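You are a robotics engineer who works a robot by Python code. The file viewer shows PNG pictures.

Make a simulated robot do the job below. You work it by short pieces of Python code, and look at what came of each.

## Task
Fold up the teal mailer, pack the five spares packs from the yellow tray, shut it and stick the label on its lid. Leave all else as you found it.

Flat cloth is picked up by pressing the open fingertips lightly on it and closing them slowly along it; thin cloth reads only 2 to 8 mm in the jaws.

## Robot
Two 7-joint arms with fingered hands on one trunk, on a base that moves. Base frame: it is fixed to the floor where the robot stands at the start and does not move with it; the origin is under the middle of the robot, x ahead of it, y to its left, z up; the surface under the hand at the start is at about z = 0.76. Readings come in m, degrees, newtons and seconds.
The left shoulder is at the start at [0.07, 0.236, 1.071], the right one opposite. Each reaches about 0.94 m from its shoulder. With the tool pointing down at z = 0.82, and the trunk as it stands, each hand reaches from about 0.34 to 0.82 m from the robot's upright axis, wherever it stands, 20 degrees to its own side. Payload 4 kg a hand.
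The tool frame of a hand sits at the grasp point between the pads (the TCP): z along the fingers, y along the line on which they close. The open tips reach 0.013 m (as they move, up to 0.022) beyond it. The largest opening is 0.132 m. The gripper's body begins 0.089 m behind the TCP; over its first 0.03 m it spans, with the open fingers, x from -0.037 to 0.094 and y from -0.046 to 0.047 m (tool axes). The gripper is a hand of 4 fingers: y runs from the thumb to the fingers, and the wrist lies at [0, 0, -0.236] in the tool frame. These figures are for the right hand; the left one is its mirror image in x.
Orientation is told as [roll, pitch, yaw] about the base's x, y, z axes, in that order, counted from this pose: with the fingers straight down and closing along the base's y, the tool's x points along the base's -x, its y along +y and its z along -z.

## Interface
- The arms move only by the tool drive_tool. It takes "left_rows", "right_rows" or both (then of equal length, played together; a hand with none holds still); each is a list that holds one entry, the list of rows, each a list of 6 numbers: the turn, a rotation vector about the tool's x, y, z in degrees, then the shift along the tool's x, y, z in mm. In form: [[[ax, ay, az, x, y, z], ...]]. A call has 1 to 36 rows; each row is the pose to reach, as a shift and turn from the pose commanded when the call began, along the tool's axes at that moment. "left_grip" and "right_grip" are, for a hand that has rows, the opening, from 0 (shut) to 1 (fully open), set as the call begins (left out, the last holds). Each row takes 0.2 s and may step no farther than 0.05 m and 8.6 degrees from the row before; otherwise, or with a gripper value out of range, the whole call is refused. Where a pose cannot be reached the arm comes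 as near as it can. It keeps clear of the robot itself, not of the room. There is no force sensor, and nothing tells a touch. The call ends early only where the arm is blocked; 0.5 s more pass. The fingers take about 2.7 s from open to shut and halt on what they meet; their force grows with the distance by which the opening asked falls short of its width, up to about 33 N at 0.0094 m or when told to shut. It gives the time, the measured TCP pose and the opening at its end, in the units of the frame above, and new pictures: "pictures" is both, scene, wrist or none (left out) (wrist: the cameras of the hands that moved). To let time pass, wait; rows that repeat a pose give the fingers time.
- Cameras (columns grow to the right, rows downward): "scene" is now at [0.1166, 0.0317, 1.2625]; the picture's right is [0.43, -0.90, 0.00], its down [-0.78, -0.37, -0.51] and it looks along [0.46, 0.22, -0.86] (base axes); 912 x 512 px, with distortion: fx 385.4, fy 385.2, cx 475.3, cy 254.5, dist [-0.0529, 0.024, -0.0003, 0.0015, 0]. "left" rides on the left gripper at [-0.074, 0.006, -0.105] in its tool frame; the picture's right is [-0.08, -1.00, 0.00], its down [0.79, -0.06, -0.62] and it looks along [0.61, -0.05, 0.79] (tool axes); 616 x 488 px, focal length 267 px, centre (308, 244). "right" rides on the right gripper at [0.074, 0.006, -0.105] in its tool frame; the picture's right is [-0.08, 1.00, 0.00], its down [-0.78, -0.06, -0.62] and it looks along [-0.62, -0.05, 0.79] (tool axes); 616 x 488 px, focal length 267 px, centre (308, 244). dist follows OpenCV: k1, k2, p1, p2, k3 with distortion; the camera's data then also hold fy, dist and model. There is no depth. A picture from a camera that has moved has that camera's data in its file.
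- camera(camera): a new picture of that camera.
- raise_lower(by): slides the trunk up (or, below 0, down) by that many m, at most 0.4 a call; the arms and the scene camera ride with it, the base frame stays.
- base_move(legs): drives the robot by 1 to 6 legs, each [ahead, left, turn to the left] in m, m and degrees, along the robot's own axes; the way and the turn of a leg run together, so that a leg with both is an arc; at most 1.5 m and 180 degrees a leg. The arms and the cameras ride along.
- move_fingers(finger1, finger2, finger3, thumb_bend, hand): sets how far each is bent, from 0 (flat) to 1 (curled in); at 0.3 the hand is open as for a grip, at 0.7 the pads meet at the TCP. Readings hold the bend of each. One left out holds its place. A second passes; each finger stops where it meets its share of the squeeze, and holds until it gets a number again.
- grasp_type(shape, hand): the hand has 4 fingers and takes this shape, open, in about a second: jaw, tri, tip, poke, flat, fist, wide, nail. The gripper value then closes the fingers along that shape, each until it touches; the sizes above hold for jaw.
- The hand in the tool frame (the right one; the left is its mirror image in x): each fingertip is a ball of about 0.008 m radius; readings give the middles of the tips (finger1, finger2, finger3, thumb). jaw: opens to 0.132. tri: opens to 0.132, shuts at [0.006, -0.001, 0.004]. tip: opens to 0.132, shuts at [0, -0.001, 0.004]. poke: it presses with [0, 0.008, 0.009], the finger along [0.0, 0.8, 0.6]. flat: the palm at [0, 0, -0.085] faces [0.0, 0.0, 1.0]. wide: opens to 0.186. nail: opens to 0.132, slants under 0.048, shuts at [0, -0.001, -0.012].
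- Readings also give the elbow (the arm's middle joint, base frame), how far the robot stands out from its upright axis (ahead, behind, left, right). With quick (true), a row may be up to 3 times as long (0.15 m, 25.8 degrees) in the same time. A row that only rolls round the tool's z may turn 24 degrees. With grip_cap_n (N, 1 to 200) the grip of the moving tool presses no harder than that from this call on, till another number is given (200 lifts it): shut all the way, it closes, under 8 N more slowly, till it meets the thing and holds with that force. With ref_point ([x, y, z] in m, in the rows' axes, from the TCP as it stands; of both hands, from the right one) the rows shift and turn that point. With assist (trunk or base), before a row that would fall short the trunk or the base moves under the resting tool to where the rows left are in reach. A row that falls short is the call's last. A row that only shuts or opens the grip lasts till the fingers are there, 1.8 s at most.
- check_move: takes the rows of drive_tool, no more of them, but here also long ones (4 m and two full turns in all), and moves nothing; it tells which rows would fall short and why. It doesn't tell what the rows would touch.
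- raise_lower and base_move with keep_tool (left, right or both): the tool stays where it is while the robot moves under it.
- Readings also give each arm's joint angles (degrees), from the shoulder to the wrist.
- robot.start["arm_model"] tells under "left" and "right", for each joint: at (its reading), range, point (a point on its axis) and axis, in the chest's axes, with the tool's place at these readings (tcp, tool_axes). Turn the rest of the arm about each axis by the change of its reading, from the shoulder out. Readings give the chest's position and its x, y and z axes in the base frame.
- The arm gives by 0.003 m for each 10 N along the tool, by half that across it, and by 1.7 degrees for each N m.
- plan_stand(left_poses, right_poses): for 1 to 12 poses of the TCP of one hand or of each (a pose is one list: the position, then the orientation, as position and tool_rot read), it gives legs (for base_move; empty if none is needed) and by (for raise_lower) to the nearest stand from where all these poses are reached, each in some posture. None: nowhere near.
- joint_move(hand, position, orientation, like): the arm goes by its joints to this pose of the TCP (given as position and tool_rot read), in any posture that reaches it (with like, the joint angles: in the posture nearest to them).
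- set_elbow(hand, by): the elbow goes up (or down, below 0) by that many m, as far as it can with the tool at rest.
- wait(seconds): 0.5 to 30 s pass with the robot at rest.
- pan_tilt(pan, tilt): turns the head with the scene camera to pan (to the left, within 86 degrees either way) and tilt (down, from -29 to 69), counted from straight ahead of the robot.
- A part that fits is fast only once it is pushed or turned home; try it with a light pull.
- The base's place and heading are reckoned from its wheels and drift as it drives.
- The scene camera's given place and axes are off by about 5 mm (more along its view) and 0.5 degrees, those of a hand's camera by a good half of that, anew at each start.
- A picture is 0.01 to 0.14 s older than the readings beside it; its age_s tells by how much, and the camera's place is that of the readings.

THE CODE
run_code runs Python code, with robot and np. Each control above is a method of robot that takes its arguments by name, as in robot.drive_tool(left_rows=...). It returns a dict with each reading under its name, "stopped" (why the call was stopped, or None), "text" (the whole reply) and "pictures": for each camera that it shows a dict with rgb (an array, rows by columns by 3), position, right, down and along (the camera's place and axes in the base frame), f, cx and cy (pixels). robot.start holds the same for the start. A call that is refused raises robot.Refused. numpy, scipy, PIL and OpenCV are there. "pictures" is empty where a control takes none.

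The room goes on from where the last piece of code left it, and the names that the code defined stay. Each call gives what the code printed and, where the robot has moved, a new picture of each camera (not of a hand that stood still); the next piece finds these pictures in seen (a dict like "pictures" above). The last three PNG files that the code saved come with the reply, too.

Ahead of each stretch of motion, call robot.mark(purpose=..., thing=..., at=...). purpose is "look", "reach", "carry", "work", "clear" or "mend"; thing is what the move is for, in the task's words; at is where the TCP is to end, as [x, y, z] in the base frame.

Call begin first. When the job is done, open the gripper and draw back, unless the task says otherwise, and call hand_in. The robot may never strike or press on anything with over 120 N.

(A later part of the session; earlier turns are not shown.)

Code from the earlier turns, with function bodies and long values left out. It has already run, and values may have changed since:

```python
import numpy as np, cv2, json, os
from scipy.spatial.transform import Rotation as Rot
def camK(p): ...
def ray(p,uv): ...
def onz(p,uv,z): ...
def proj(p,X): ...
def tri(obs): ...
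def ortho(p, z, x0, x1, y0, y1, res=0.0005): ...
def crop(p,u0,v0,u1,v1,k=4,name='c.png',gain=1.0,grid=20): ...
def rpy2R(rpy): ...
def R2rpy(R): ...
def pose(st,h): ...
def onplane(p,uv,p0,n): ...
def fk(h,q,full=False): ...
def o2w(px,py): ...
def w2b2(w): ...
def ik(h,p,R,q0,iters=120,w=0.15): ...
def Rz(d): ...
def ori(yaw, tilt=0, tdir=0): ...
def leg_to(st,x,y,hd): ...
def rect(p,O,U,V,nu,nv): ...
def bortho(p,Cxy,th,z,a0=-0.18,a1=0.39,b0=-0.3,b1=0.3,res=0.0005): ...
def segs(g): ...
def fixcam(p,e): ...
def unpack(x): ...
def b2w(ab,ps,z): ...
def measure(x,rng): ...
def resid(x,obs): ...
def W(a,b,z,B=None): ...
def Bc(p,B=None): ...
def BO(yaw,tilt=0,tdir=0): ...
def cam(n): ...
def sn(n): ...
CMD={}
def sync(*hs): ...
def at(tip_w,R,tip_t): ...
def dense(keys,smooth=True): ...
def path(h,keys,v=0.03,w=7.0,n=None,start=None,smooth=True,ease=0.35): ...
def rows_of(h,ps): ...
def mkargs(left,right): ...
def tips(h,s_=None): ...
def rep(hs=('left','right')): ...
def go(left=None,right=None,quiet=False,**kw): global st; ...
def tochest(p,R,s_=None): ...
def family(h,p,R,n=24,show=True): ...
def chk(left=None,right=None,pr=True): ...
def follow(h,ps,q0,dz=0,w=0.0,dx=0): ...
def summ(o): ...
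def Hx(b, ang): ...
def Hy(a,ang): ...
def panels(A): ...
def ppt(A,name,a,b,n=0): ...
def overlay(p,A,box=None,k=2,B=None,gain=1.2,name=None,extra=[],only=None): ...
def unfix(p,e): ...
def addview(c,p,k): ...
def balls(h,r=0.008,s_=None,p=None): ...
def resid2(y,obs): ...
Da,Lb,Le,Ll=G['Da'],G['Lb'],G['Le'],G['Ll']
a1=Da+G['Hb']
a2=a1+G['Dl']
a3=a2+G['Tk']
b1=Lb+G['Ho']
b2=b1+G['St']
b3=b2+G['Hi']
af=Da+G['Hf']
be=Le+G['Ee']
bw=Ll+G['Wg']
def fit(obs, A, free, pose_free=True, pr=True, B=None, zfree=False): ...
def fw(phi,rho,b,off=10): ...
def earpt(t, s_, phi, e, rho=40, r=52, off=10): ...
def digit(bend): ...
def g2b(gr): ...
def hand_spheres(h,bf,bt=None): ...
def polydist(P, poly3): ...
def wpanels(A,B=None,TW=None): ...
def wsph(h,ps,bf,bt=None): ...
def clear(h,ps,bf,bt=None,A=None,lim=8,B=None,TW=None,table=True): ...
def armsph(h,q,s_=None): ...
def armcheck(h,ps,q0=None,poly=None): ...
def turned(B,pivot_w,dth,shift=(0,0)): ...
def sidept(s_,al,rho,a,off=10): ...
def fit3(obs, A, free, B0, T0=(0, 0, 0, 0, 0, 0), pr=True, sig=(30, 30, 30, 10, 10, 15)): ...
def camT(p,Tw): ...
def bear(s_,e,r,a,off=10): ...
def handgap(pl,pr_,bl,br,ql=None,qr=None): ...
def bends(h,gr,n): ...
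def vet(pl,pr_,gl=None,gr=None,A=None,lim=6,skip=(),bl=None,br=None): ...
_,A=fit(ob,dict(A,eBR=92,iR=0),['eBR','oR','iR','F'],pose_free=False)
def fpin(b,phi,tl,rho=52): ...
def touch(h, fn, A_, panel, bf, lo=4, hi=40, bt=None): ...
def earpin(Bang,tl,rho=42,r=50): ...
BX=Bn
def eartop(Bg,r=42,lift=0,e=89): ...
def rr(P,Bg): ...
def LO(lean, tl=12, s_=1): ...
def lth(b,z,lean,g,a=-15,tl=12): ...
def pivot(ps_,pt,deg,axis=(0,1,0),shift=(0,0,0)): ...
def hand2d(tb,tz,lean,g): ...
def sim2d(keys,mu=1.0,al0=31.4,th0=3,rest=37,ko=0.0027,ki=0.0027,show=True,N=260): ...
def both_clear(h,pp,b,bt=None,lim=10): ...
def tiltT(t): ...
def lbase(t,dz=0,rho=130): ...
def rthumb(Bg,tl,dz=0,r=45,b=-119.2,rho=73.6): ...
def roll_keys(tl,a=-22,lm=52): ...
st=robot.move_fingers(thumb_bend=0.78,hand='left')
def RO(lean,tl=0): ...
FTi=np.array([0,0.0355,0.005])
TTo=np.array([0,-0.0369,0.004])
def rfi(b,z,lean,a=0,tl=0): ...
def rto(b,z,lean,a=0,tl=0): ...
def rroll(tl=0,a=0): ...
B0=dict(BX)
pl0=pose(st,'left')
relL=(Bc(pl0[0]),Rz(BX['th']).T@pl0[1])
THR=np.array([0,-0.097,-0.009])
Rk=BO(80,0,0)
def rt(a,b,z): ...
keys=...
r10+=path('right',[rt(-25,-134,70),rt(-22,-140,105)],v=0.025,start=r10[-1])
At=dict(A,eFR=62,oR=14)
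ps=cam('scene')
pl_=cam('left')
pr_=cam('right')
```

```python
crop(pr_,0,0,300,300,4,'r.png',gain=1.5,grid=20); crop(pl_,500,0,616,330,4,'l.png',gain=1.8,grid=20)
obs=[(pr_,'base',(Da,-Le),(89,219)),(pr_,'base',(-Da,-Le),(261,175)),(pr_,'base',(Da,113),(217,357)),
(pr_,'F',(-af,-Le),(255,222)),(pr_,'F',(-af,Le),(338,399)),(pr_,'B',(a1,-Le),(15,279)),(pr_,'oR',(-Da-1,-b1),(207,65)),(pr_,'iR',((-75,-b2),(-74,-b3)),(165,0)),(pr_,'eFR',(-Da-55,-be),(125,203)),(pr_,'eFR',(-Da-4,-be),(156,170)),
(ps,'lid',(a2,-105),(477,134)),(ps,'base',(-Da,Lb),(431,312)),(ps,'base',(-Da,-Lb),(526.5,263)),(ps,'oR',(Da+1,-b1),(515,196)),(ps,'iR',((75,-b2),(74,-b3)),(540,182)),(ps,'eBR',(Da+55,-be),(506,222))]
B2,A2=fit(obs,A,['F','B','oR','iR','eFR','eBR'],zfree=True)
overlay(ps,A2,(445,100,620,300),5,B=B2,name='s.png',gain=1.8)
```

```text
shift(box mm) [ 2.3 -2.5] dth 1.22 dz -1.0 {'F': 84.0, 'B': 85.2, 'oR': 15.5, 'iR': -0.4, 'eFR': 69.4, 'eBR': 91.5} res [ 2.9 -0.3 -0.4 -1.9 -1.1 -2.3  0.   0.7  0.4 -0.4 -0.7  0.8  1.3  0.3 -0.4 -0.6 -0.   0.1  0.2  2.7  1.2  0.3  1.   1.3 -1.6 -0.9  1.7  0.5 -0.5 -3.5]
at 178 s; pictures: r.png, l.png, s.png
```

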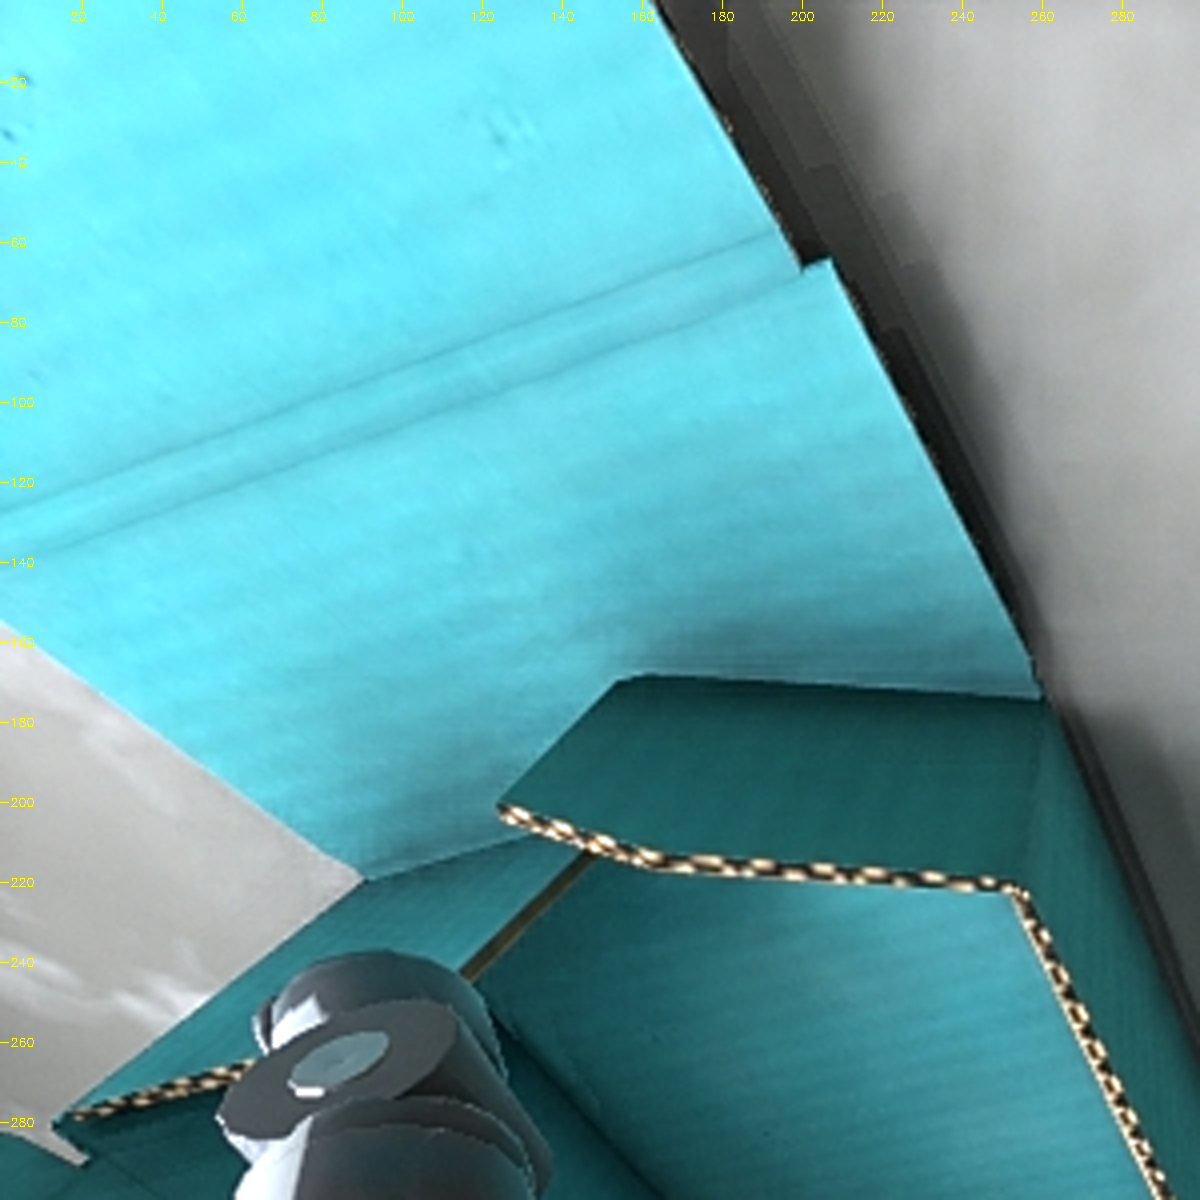

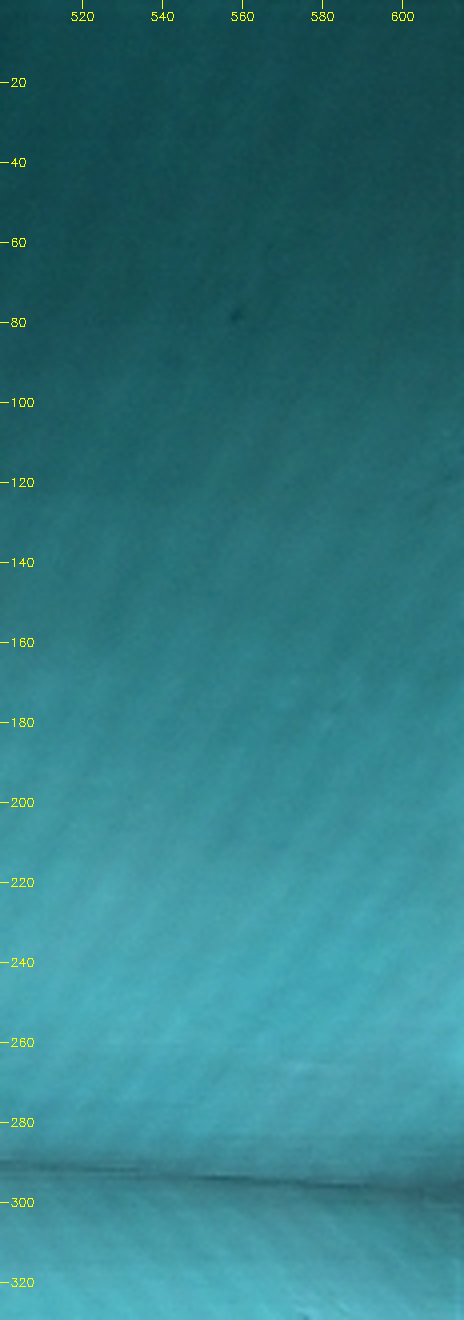

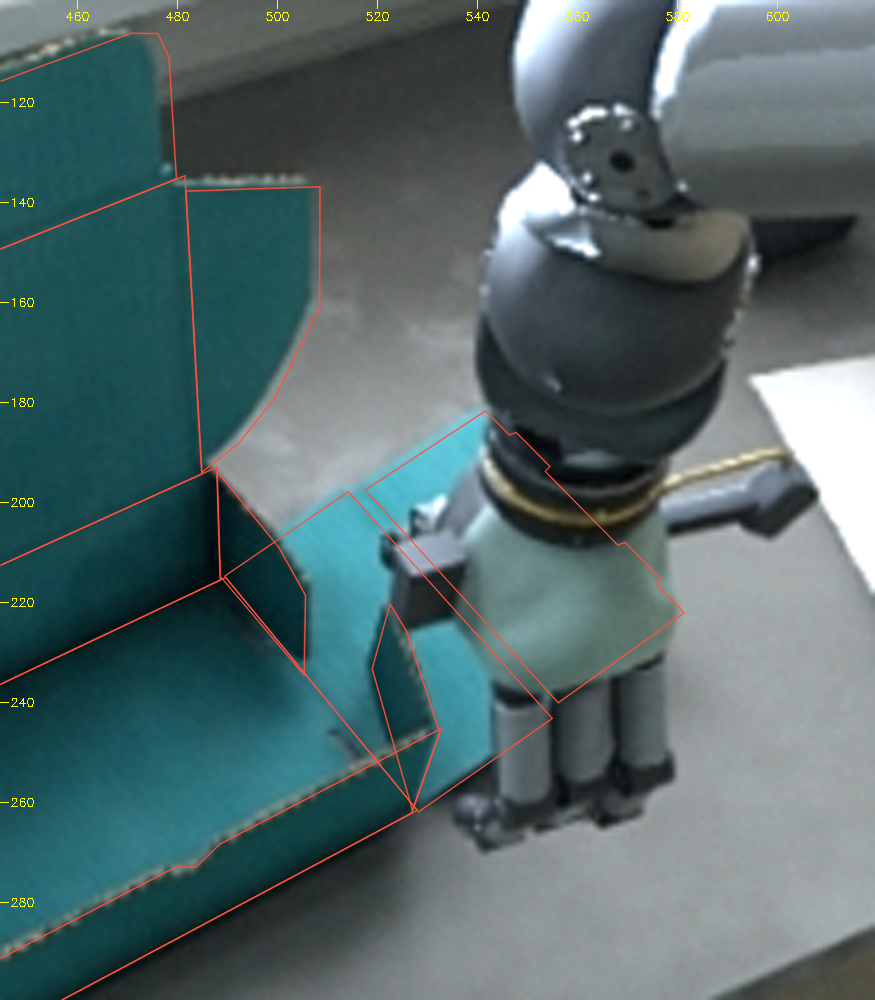

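```python
BX.update(c=B2['c'],th=B2['th']); A.update({k:round(float(v),1) for k,v in A2.items()}); print(BX)
p,R=pose(st,'right'); THR=R.T@(tips('right')[3]-p); print(THR, np.round(Bc(tips('right')[3]),1)); Rk=BO(80,0,0)
def re_(e,rho=57,r=48,off=10.5): return at(W(*earpt(-1,-1,84,e,rho=rho,r=r,off=off)),Rk,THR)
keys=[rt(-30,-156,86),re_(66,rho=62,off=16),re_(76),re_(92),re_(110),re_(128),re_(145),re_(159)]
r11=path('right',keys,v=0.016,w=5)
r11+=path('right',[re_(148,rho=72),re_(138,rho=100)],v=0.022,start=r11[-1])
for p in r11: print(np.round(Bc(p[0]+p[1]@THR)),clear('right',p,[0.56,0.62,0.62],0.07,A=dict(A,eFR=0),lim=7))
vet(None,r11,br=0.4)
```

```text
{'c': array([0.4466, 0.1031]), 'th': np.float64(7.072932901778971), 'z': np.float64(0.7630000093281858)}
[-0.001  -0.0975 -0.0113] [ -24.1 -139.   107.1]
[ -28. -144.  102.] {}
[ -29. -153.   95.] {}
[ -31. -156.   83.] {}
[ -42. -154.   73.] {}
[ -45. -147.   63.] {}
[ -39. -133.   61.] {}
[ -36. -118.   62.] {}
[ -37. -104.   62.] {}
[-43. -91.  61.] {}
[-50. -82.  60.] {}
[-58. -76.  60.] {'F': ('th.1', 4.7)}
[-53. -81.  72.] {}
[-50. -86.  89.] {}
[-49. -88. 104.] {}
right err 0.000 margins [ 73.  43.  24.  47.  21. 107. 123.] end [  97.   22. -119.   97.  -63.    3.  -38.] arm-obstacle mm 262
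hand gap (101, 'arm', 'aux', 13)
CHECK 0 14 every row is in reach
at 178 s; pictures: scene
```

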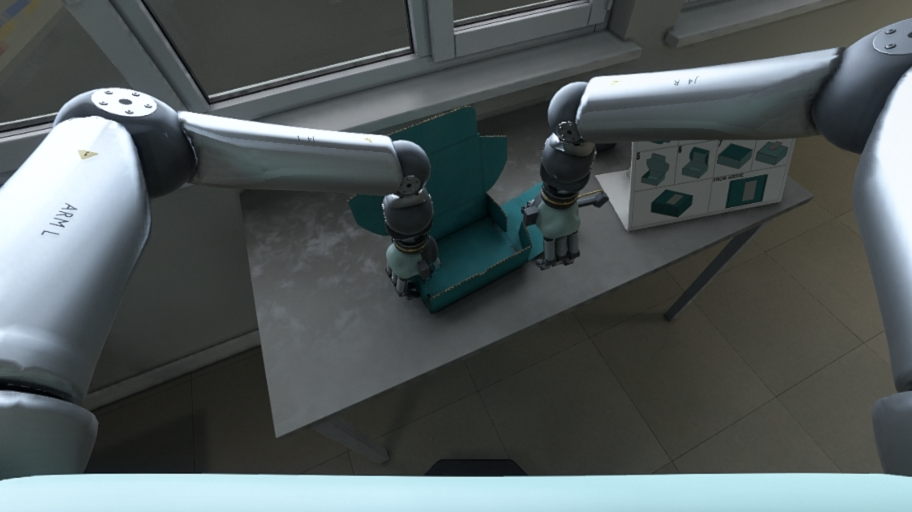

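```python
keys=[rt(-30,-156,86),re_(66,rho=62,off=16),re_(76),re_(92),re_(110),re_(128),re_(145),re_(161)]
r11=path('right',keys,v=0.016,w=5)
robot.mark(purpose='mend',thing='mailer right front ear (crease it deeper)',at=list(map(float,r11[-1][0])))
go(None,r11)
ps=cam('scene'); pr_=cam('right')
overlay(ps,dict(A,eFR=165),(445,170,600,300),6,name='s.png',gain=1.8); overlay(pr_,dict(A,eFR=165),(0,50,330,400),3,name='r.png',gain=1.5)
```

```text
t 180.7 stopped None trunk 1.2717
right tcp(box) [-153.3  -59.9   49. ] err mm [ 2.  -0.9  0.9] deg [-0.1  0.3  0.3] w 0.1153 bend [0.56, 0.62, 0.62, 0.34]
   tips [[-186.9, -78.4, 43.3], [-175.4, -56.7, 43.9], [-171.4, -33.7, 46.3], [-57.0, -75.3, 59.8]] q [92.6, 20.0, -121.4, 95.5, -59.6, -0.5, -36.7]
at 181 s; pictures: scene, right, s.png, r.png
```

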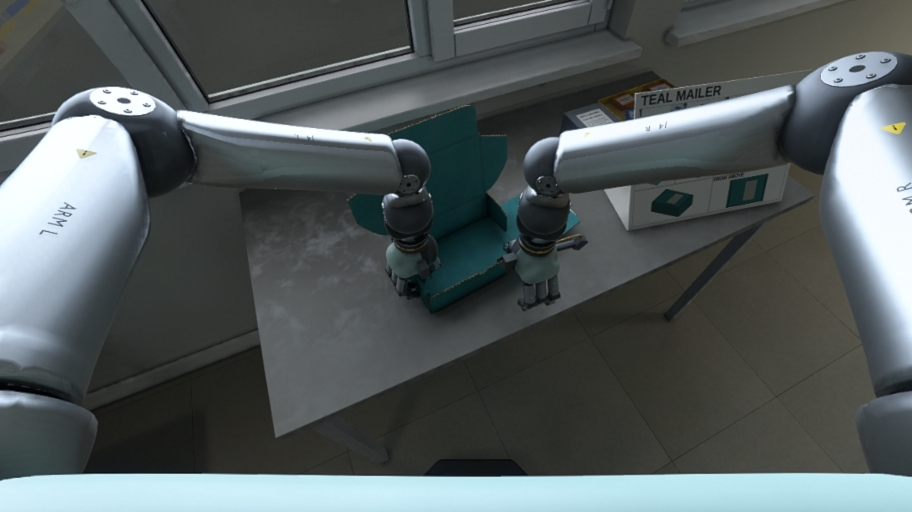

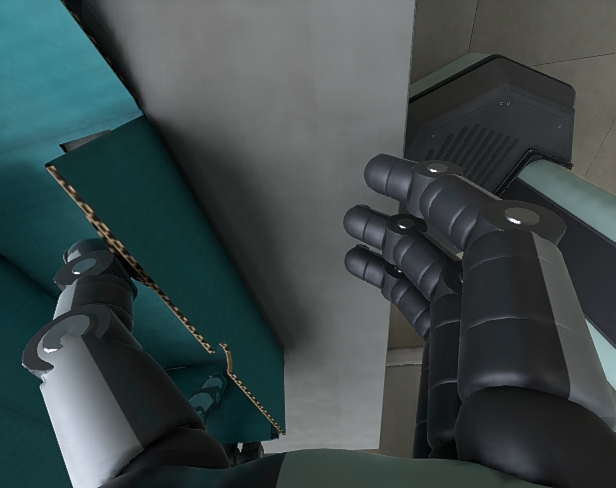

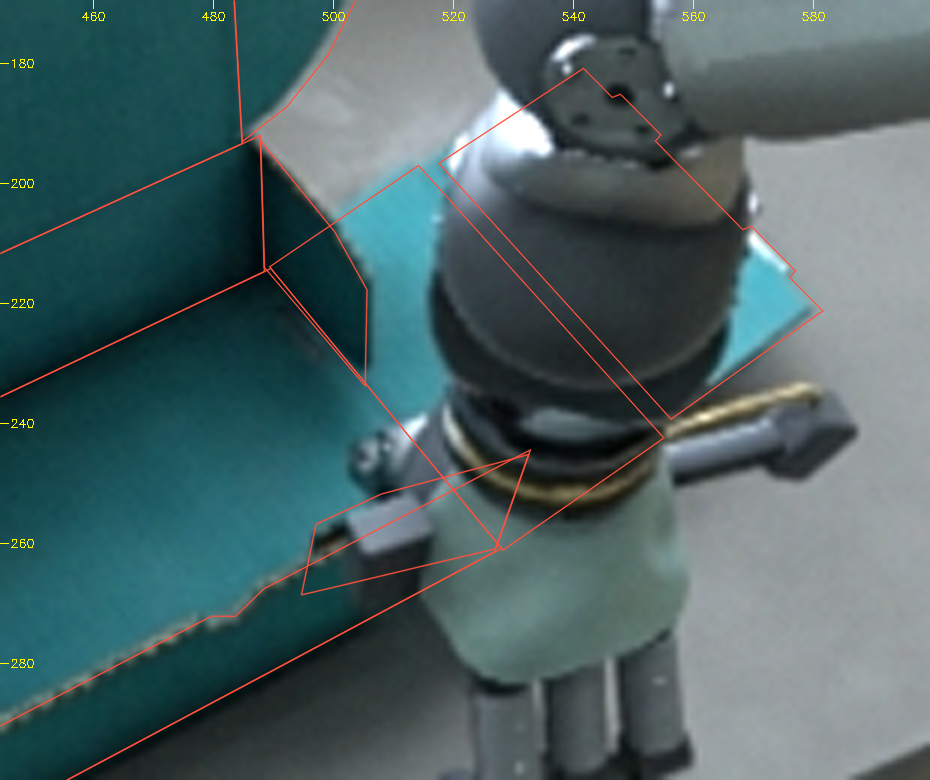

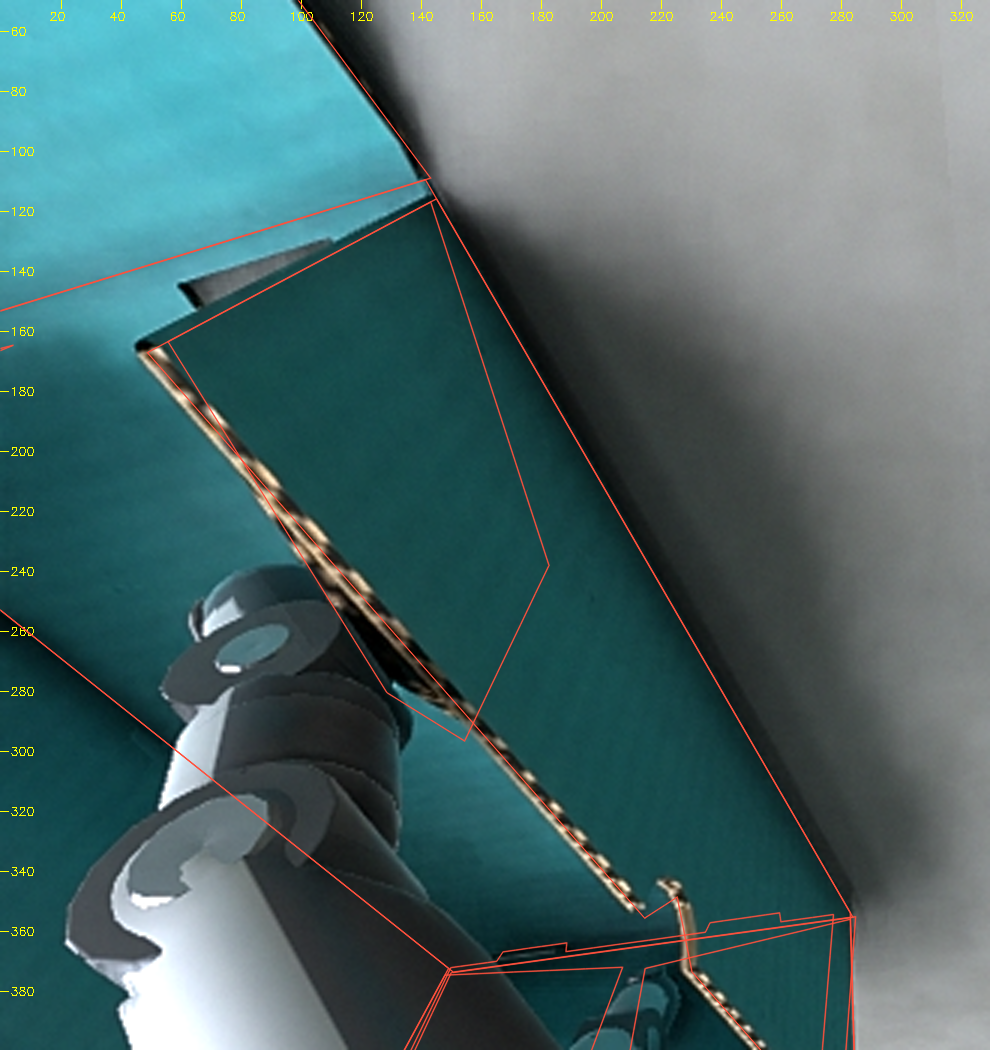

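```python
B0=dict(BX); B1=dict(c=np.array([0.38,0.14]),th=-30.,z=BX['z'])
pL=CMD['left']; relL=(Bc(pL[0])+[0,0,2.2],Rz(BX['th']).T@pL[1]); print(np.round(relL[0],1))
def Bmid(u):
    # pinch point moves straight, box turns about it
    th=B0['th']+u*(B1['th']-B0['th']); q=W(*relL[0],B=B0)*(1-u)+W(*relL[0],B=B1)*u
    return dict(c=(q-Rz(th)@(relL[0]/1000))[:2],th=th,z=B0['z'])
aR=-8
kk=[re_(148,rho=74),at(W(-62,-95,112),BO(76),THR),(W(-120,-150,122),BO(55)),(W(-75,-225,122),Rz(BX['th'])@Rot.from_euler('x',14,degrees=True).as_matrix()@ori(28)),rfi(285,95,36,aR),rfi(292,52,50,aR),rfi(279,25,55,aR)]
rb=path('right',kk,v=0.035,w=7.0); n=len(rb); print(n)
us=np.clip((np.arange(n)+1-3)/11,0,1); us=us*us*(3-2*us)*0.6+us*0.4
l13=[];r13=[]
Aq=dict(A,eFR=86,oR=17)
for i,(u,p) in enumerate(zip(us,rb)):
    Bm=Bmid(u); l13.append((W(*relL[0],B=Bm),Rz(Bm['th'])@relL[1]))
    q=(W(*Bc(p[0],B0),B=Bm),Rz(Bm['th']-B0['th'])@p[1]); r13.append(q)
    c=clear('right',q,0.56,max(0.07,min(0.535,0.07+0.03*i)),A=Aq,B=Bm,lim=12)
    stp=(np.linalg.norm(r13[-1][0]-r13[-2][0]),np.degrees(Rot.from_matrix(r13[-1][1]@r13[-2][1].T).magnitude())) if i else (0,0)
    print(i,np.round(Bc(p[0],B0)),np.round(stp,3),c)
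```

```text
[-17.7 120.8  33.2]
20
0 [-148.  -66.   67.] [0 0] {}
1 [-154.  -69.   89.] [0.023 2.229] {}
2 [-156.  -79.  106.] [0.019 4.497] {}
3 [-148.  -99.  114.] [0.017 7.495] {}
4 [-134. -125.  120.] [0.019 8.786] {}
5 [-120. -149.  122.] [0.014 9.682] {}
6 [-110. -168.  122.] [ 0.012 10.275] {}
7 [-101. -184.  122.] [ 0.013 10.761] {}
8 [ -91. -201.  122.] [ 0.015 11.048] {}
9 [ -80. -217.  122.] [ 0.016 10.952] {}
10 [ -68. -235.  121.] [ 0.016 10.378] {}
11 [ -52. -258.  117.] [0.018 9.787] {}
12 [ -35. -280.  109.] [0.02  8.995] {}
13 [ -20. -299.   99.] [0.02  8.048] {}
14 [ -11. -312.   88.] [0.019 6.212] {}
15 [  -8. -317.   76.] [0.013 5.862] {}
16 [  -8. -318.   58.] [0.017 5.628] {}
17 [  -8. -319.   37.] [0.021 5.24 ] {}
18 [  -8. -314.   16.] [0.022 4.354] {}
19 [  -8. -303.   -1.] [0.02  2.737] {'iR': ('f1.2', 11.9)}
at 181 s; pictures: none, as the robot has not moved
```

```python
def retime(Ls,Rs,v=0.035,w=7.3,ease=0.3,n=None):
    # dense, paired lists (first entries = present commands) -> rows
    c=np.zeros(len(Ls or Rs)-1)
    for S in (Ls,Rs):
        if S:
            P=np.array([p[0] for p in S]); Q=Rot.from_matrix([p[1] for p in S])
            c=np.maximum(c,np.maximum(np.linalg.norm(np.diff(P,axis=0),axis=1)/v,np.degrees((Q[:-1].inv()*Q[1:]).magnitude())/w))
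    c=np.r_[0,np.cumsum(c+1e-9)]; n=n or int(np.ceil(c[-1]*(1+ease/2))); u=np.arange(1,n+1)/n; u=(1-ease)*u+ease*(3*u*u-2*u**3)
    idx=np.clip(np.searchsorted(c,u*c[-1]),0,len(c)-1); idx[-1]=len(c)-1
    return [Ls[i] for i in idx] if Ls else None,[Rs[i] for i in idx] if Rs else None,idx
rb=[CMD['right']]+path('right',kk,v=0.035,w=7.0,n=300,ease=0)
us=np.clip((np.arange(301)/300-0.13)/0.58,0,1); us=us*us*(3-2*us)*0.6+us*0.4
Ld=[];Rd=[]
for i,(u,p) in enumerate(zip(us,rb)):
    Bm=Bmid(u); Ld.append((W(*(relL[0]-[0,0,2.2*max(0,1-i/30)]),B=Bm),Rz(Bm['th'])@relL[1])); Rd.append((W(*Bc(p[0],B0),B=Bm),Rz(Bm['th']-B0['th'])@p[1]))
l13,r13,idx=retime(Ld,Rd,v=0.026); print(len(l13))
t=vet(l13,r13,br=0.5,bl=0.69)
BX.update(B1)
k2=[rfi(268,24,55,aR),rfi(262,45,55,aR),rfi(248,72,53,aR),rfi(217,99,50,aR),rfi(180,116,49,aR),rfi(141,121,50,aR),rto(152,65,52,aR),rto(133,62,50,aR)]+[rto(131,61,le,aR) for le in (42,32,22,13,5)]+[(W(aR,-117,37),RO(0))]
pb=path('right',k2,v=0.02,w=6,start=r13[-1]); armcheck('right',r13+pb)
print([ (i,clear('right',p,0.535,lim=20)) for i,p in enumerate(pb) if clear('right',p,0.535,lim=20)])
BX.update(B0)
```

```text
26
left err 0.000 margins [ 78.  41.  22.  48.  18. 109.  56.] end [  92.   24. -125.   96.  -57.   -6. -116.] arm-obstacle mm 471
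right err 0.000 margins [ 71.  44.  26.  35.  16.  70. 135.] end [  61.   61. -106.   77.  -20.   45.   32.] arm-obstacle mm 228
hand gap (103, 'arm', 'aux', 1)
CHECK 26 26 every row is in reach
right err 0.000 margins [71. 43. 26. 35. 16. 70. 95.] end [  84.   20. -111.   90.  -68.   -6.   76.] arm-obstacle mm 225
[(0, {'table': ('f3.2', 18.1)})]
at 181 s; pictures: scene
```

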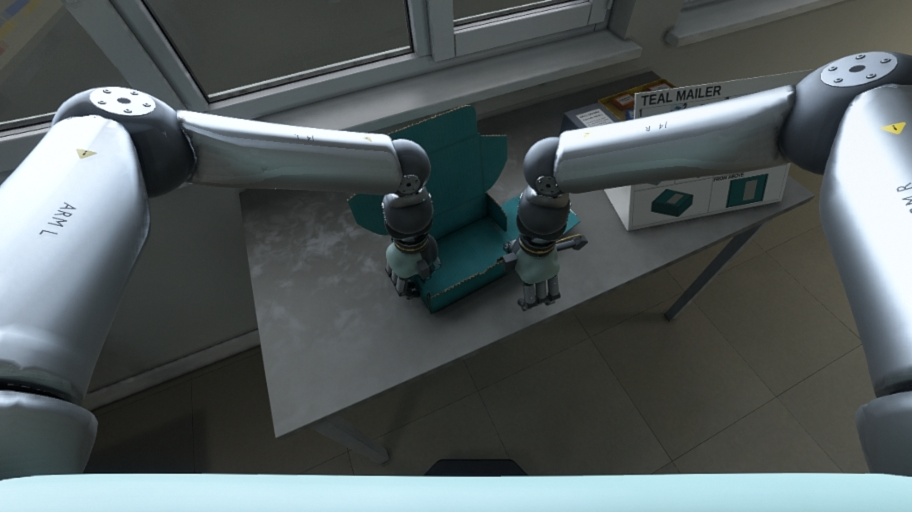

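```python
robot.mark(purpose='reach',thing='mailer right side wall (left hand turns the mailer toward it)',at=list(map(float,r13[-1][0])))
go(l13[:3],r13[:3],quiet=True)
go(l13[3:],r13[3:],right_grip=0.41,quiet=True); BX.update(B1); rep()
A.update(eFR=86,oR=17)
ps=cam('scene'); pl_=cam('left'); pr_=cam('right')
overlay(ps,A,(340,130,680,400),3,name='s.png',gain=1.6); overlay(pr_,A,None,2,name='r.png',gain=1.5)
```

```text
t 187.3 stopped None trunk 1.2734
left tcp(box) [-15.1 118.3  32.9] err mm [ 2.7 -2.5 -0.3] deg [-0.1 -0.   0.3] w 0.0194 bend [0.68, 0.7, 0.71, 0.68]
   tips [[9.1, 128.8, 28.5], [-14.2, 126.9, 27.0], [-37.4, 124.9, 28.0], [-15.3, 104.7, 27.3]] q [93.0, 23.2, -125.9, 95.6, -56.0, -5.4, -115.4]
right tcp(box) [  -5.4 -305.4   -3.4] err mm [ 2.6 -2.  -2.2] deg [-0.3  0.2  0.4] w 0.0544 bend [0.54, 0.54, 0.54, 0.53]
   tips [[-27.6, -280.6, 22.1], [-5.7, -281.6, 22.7], [17.6, -281.7, 22.1], [-5.1, -324.7, -35.1]] q [58.5, 60.0, -102.7, 75.8, -23.2, 44.5, 29.9]
at 187 s; pictures: scene, right, left, s.png, r.png
```

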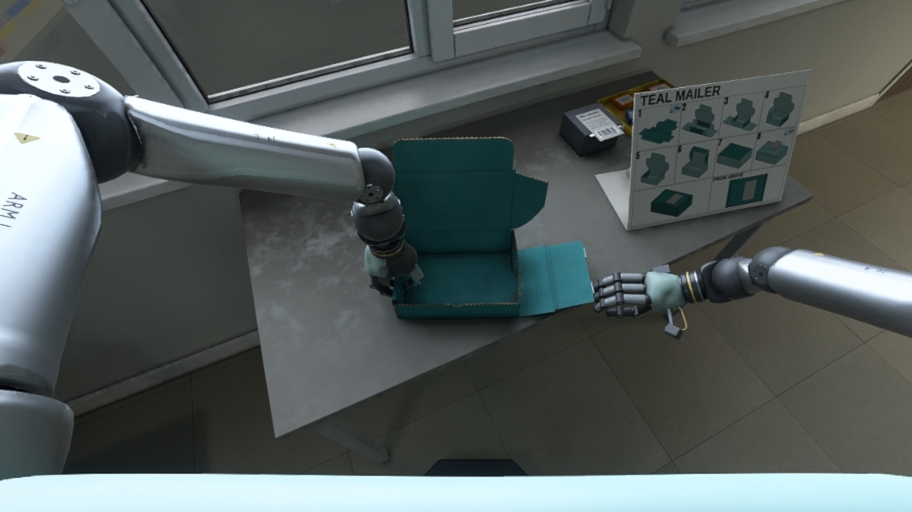

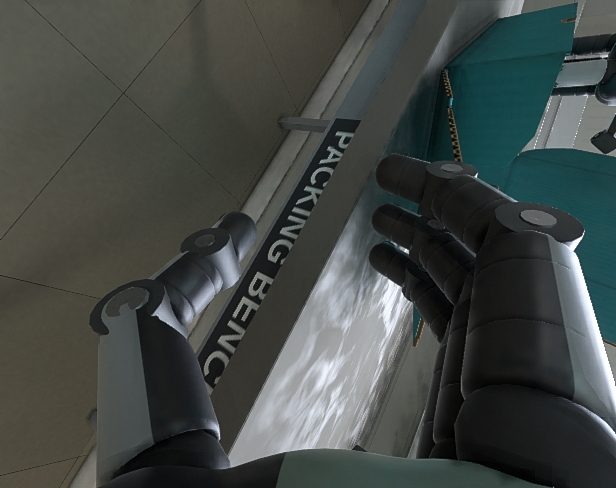

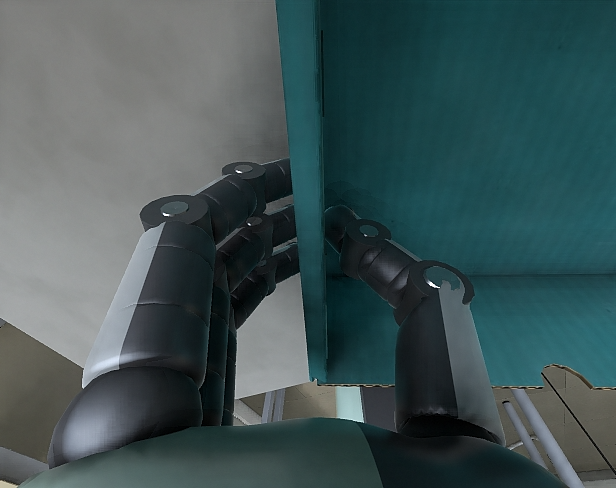

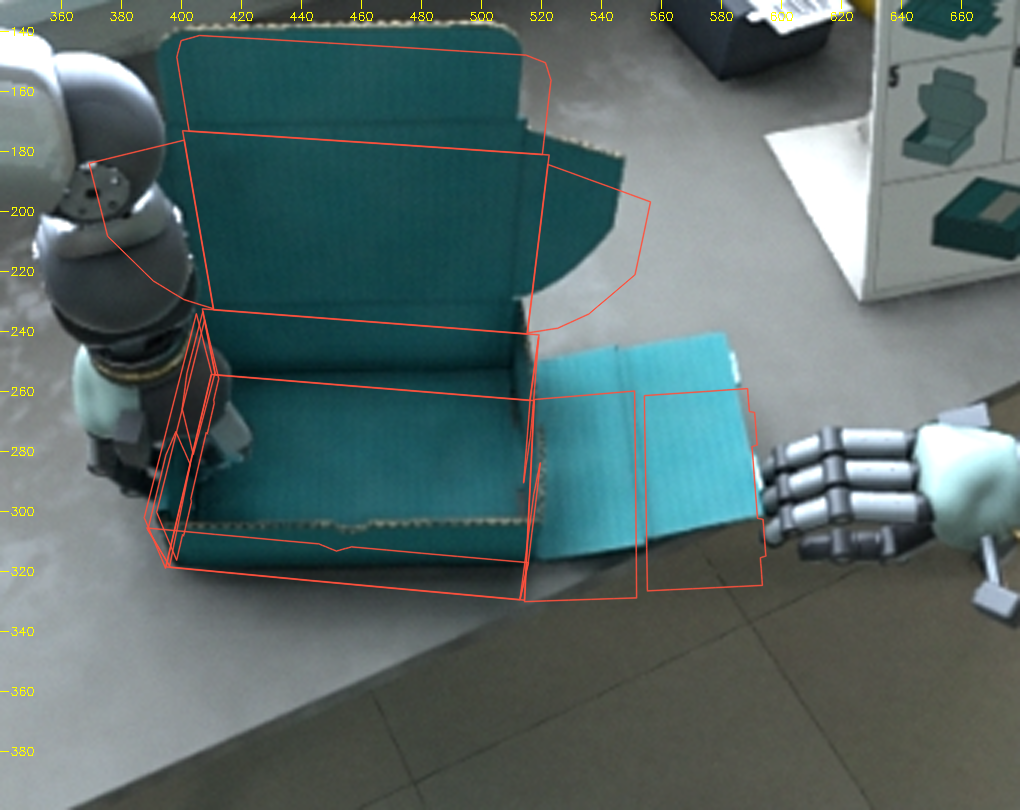

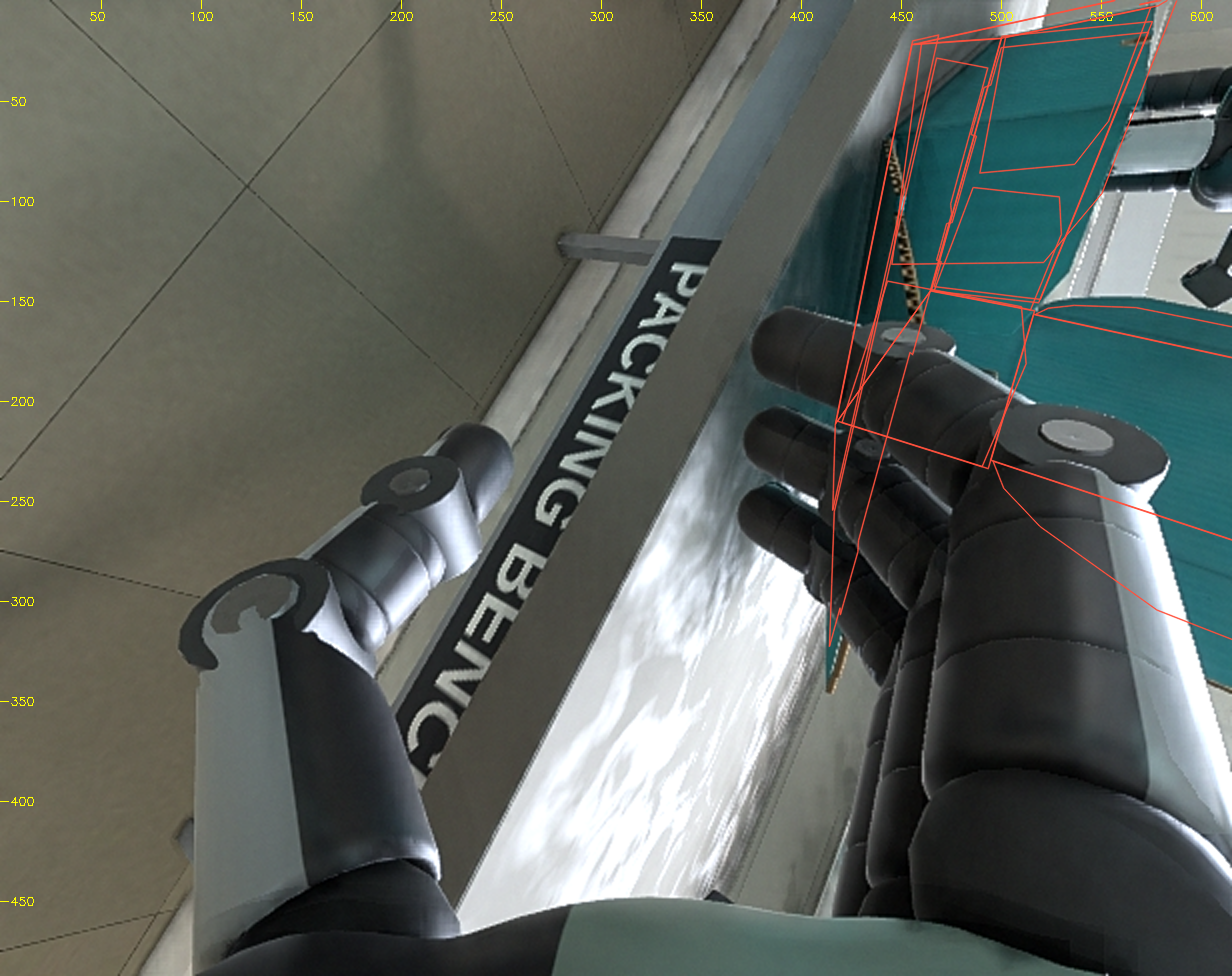

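```python
import inspect
print(FTi,TTo)
ps=cam('scene'); pl_=cam('left'); pr_=cam('right')
crop(ps,340,90,660,350,4,'a.png',1.3)
crop(pr_,0,0,616,488,2,'b.png',1.3,50)
crop(pl_,0,0,616,488,2,'c.png',1.3,50)
```

```text
[0.     0.0355 0.005 ] [ 0.     -0.0369  0.004 ]
at 187 s; pictures: a.png, b.png, c.png
```

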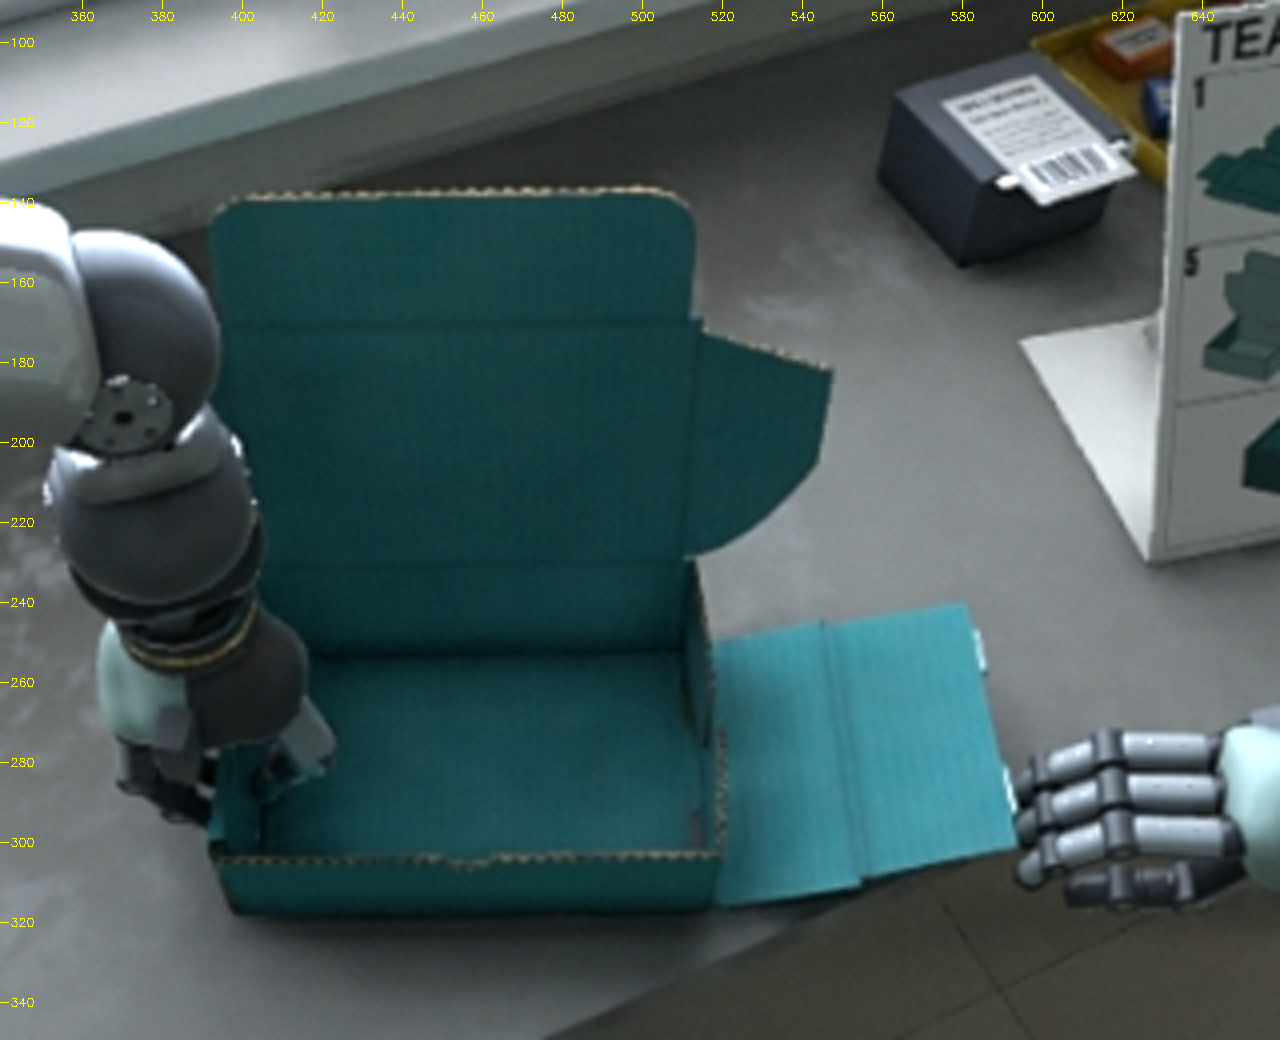

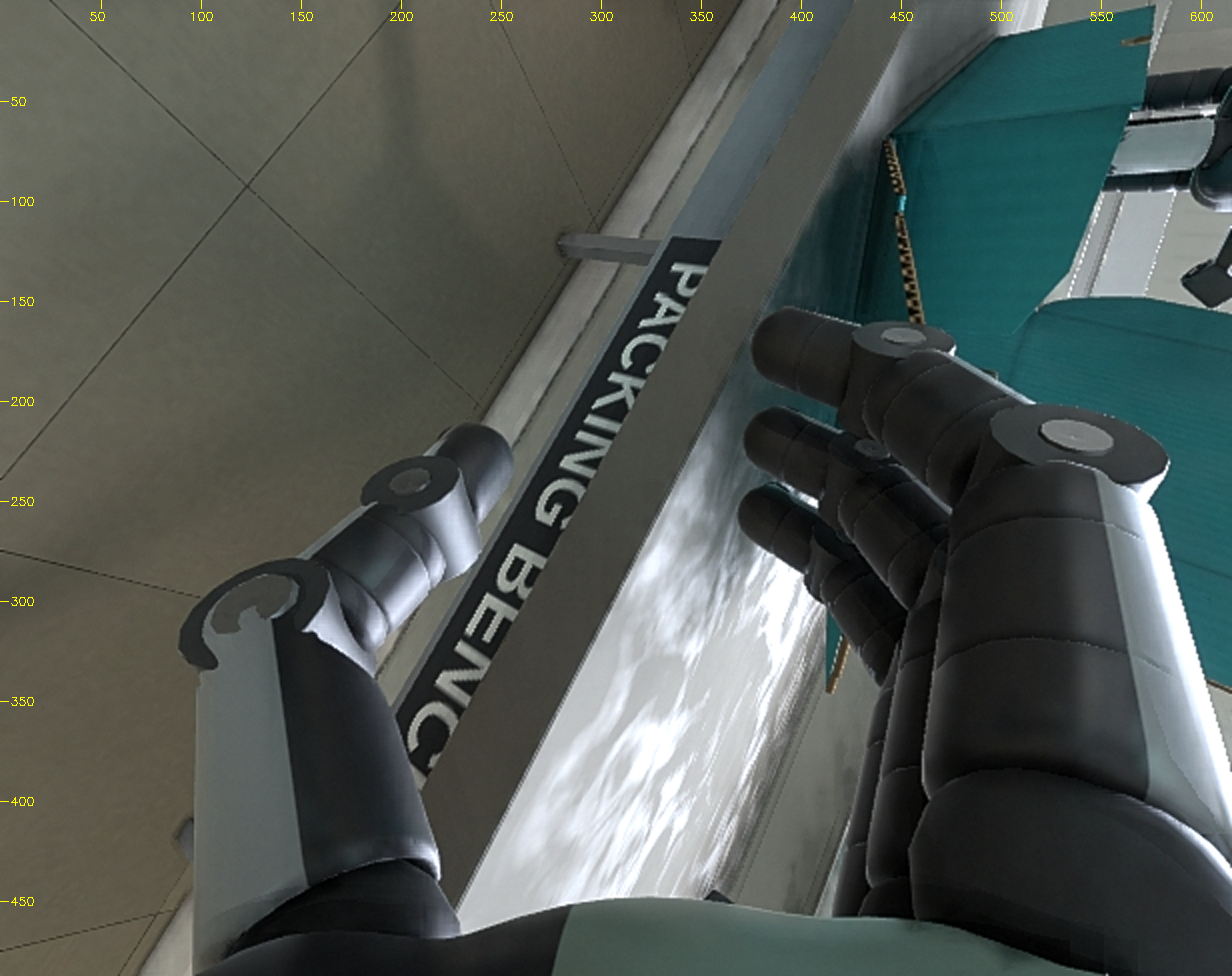

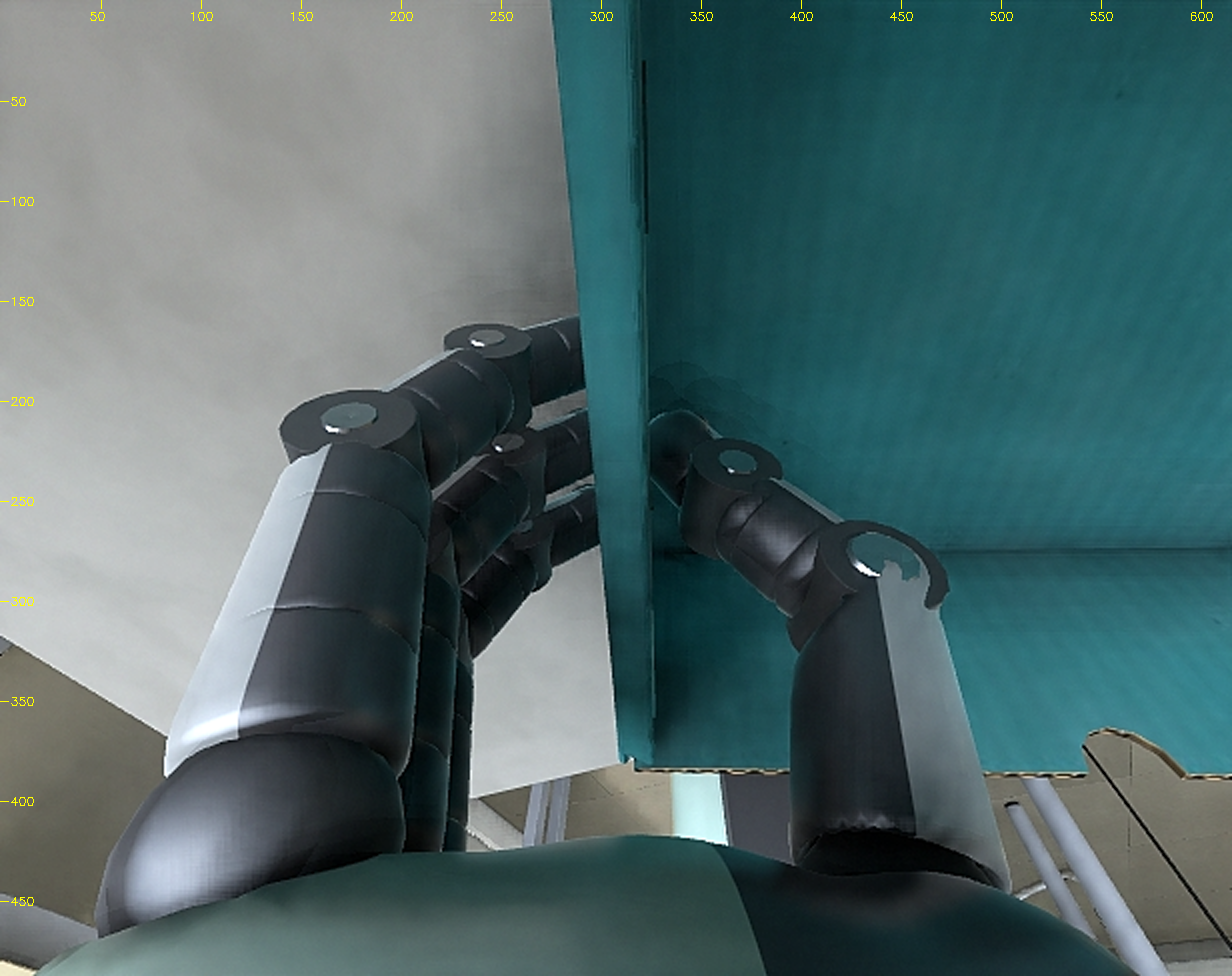

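```python
def U(x,y,o=(340,90),k=4): return (o[0]+x/k-0.5,o[1]+y/k-0.5)
obs=[(ps,'F',(-af,Le),U(216,860)),(ps,'F',(-af,-Le),U(720,855)),
(ps,'base',((-Da-1.5,-100,-1),(-Da-1.5,100,-1)),U(300,914)),(ps,'base',((-Da-1.5,-100,-1),(-Da-1.5,100,-1)),U(660,910)),
(ps,'base',((Da-1.5,-100,1.5),(Da-1.5,100,1.5)),U(400,657)),(ps,'base',((Da-1.5,-100,1.5),(Da-1.5,100,1.5)),U(660,651)),
(ps,'B',(a1,-Le),U(694,560)),(ps,'lid',(a2,-Ll),U(700,320)),
(ps,'oR',(Da+1,-b1),U(822,622)),(ps,'oR',(-Da-1,-b1),U(858,887)),(ps,'iR',(74,-b3),U(966,604)),(ps,'iR',(-74,-b3),U(1014,846)),
(ps,'tuck',((a3,-80),(a3,80)),U(300,196)),(ps,'tuck',((a3,-80),(a3,80)),U(620,189)),
(ps,'wR',(a1+124,-bw),U(832,371))]
B2,A2=fit(obs,A,['F','B','lid','oR','iR','wR','tuck'],zfree=True)
print(B2)
overlay(ps,A2,(340,90,660,350),4,B=B2,name='a.png',gain=1.3)
overlay(pl_,A2,None,2,B=B2,name='b.png',gain=1.3)
overlay(pr_,A2,None,2,B=B2,name='c.png',gain=1.3)
```

```text
shift(box mm) [17.5  2.3] dth 6.47 dz -3.8 {'F': 83.5, 'B': 83.8, 'lid': -0.5, 'oR': 18.0, 'iR': 1.9, 'wR': 0.1, 'tuck': -0.8} res [ 0.   0.2  0.1 -0.2 -0.1 -0.   0.5 -0.1  0.3 -0.   0.  -0.  -0.3  0.5 -0.2 -0.3 -0.3 -0.5  0.4  0.6  0.3 -0.3 -0.   0. ]
{'c': array([0.3963, 0.1332]), 'th': np.float64(-23.53068356938318), 'z': np.float64(0.7592169988418168)}
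at 187 s; pictures: a.png, b.png, c.png
```

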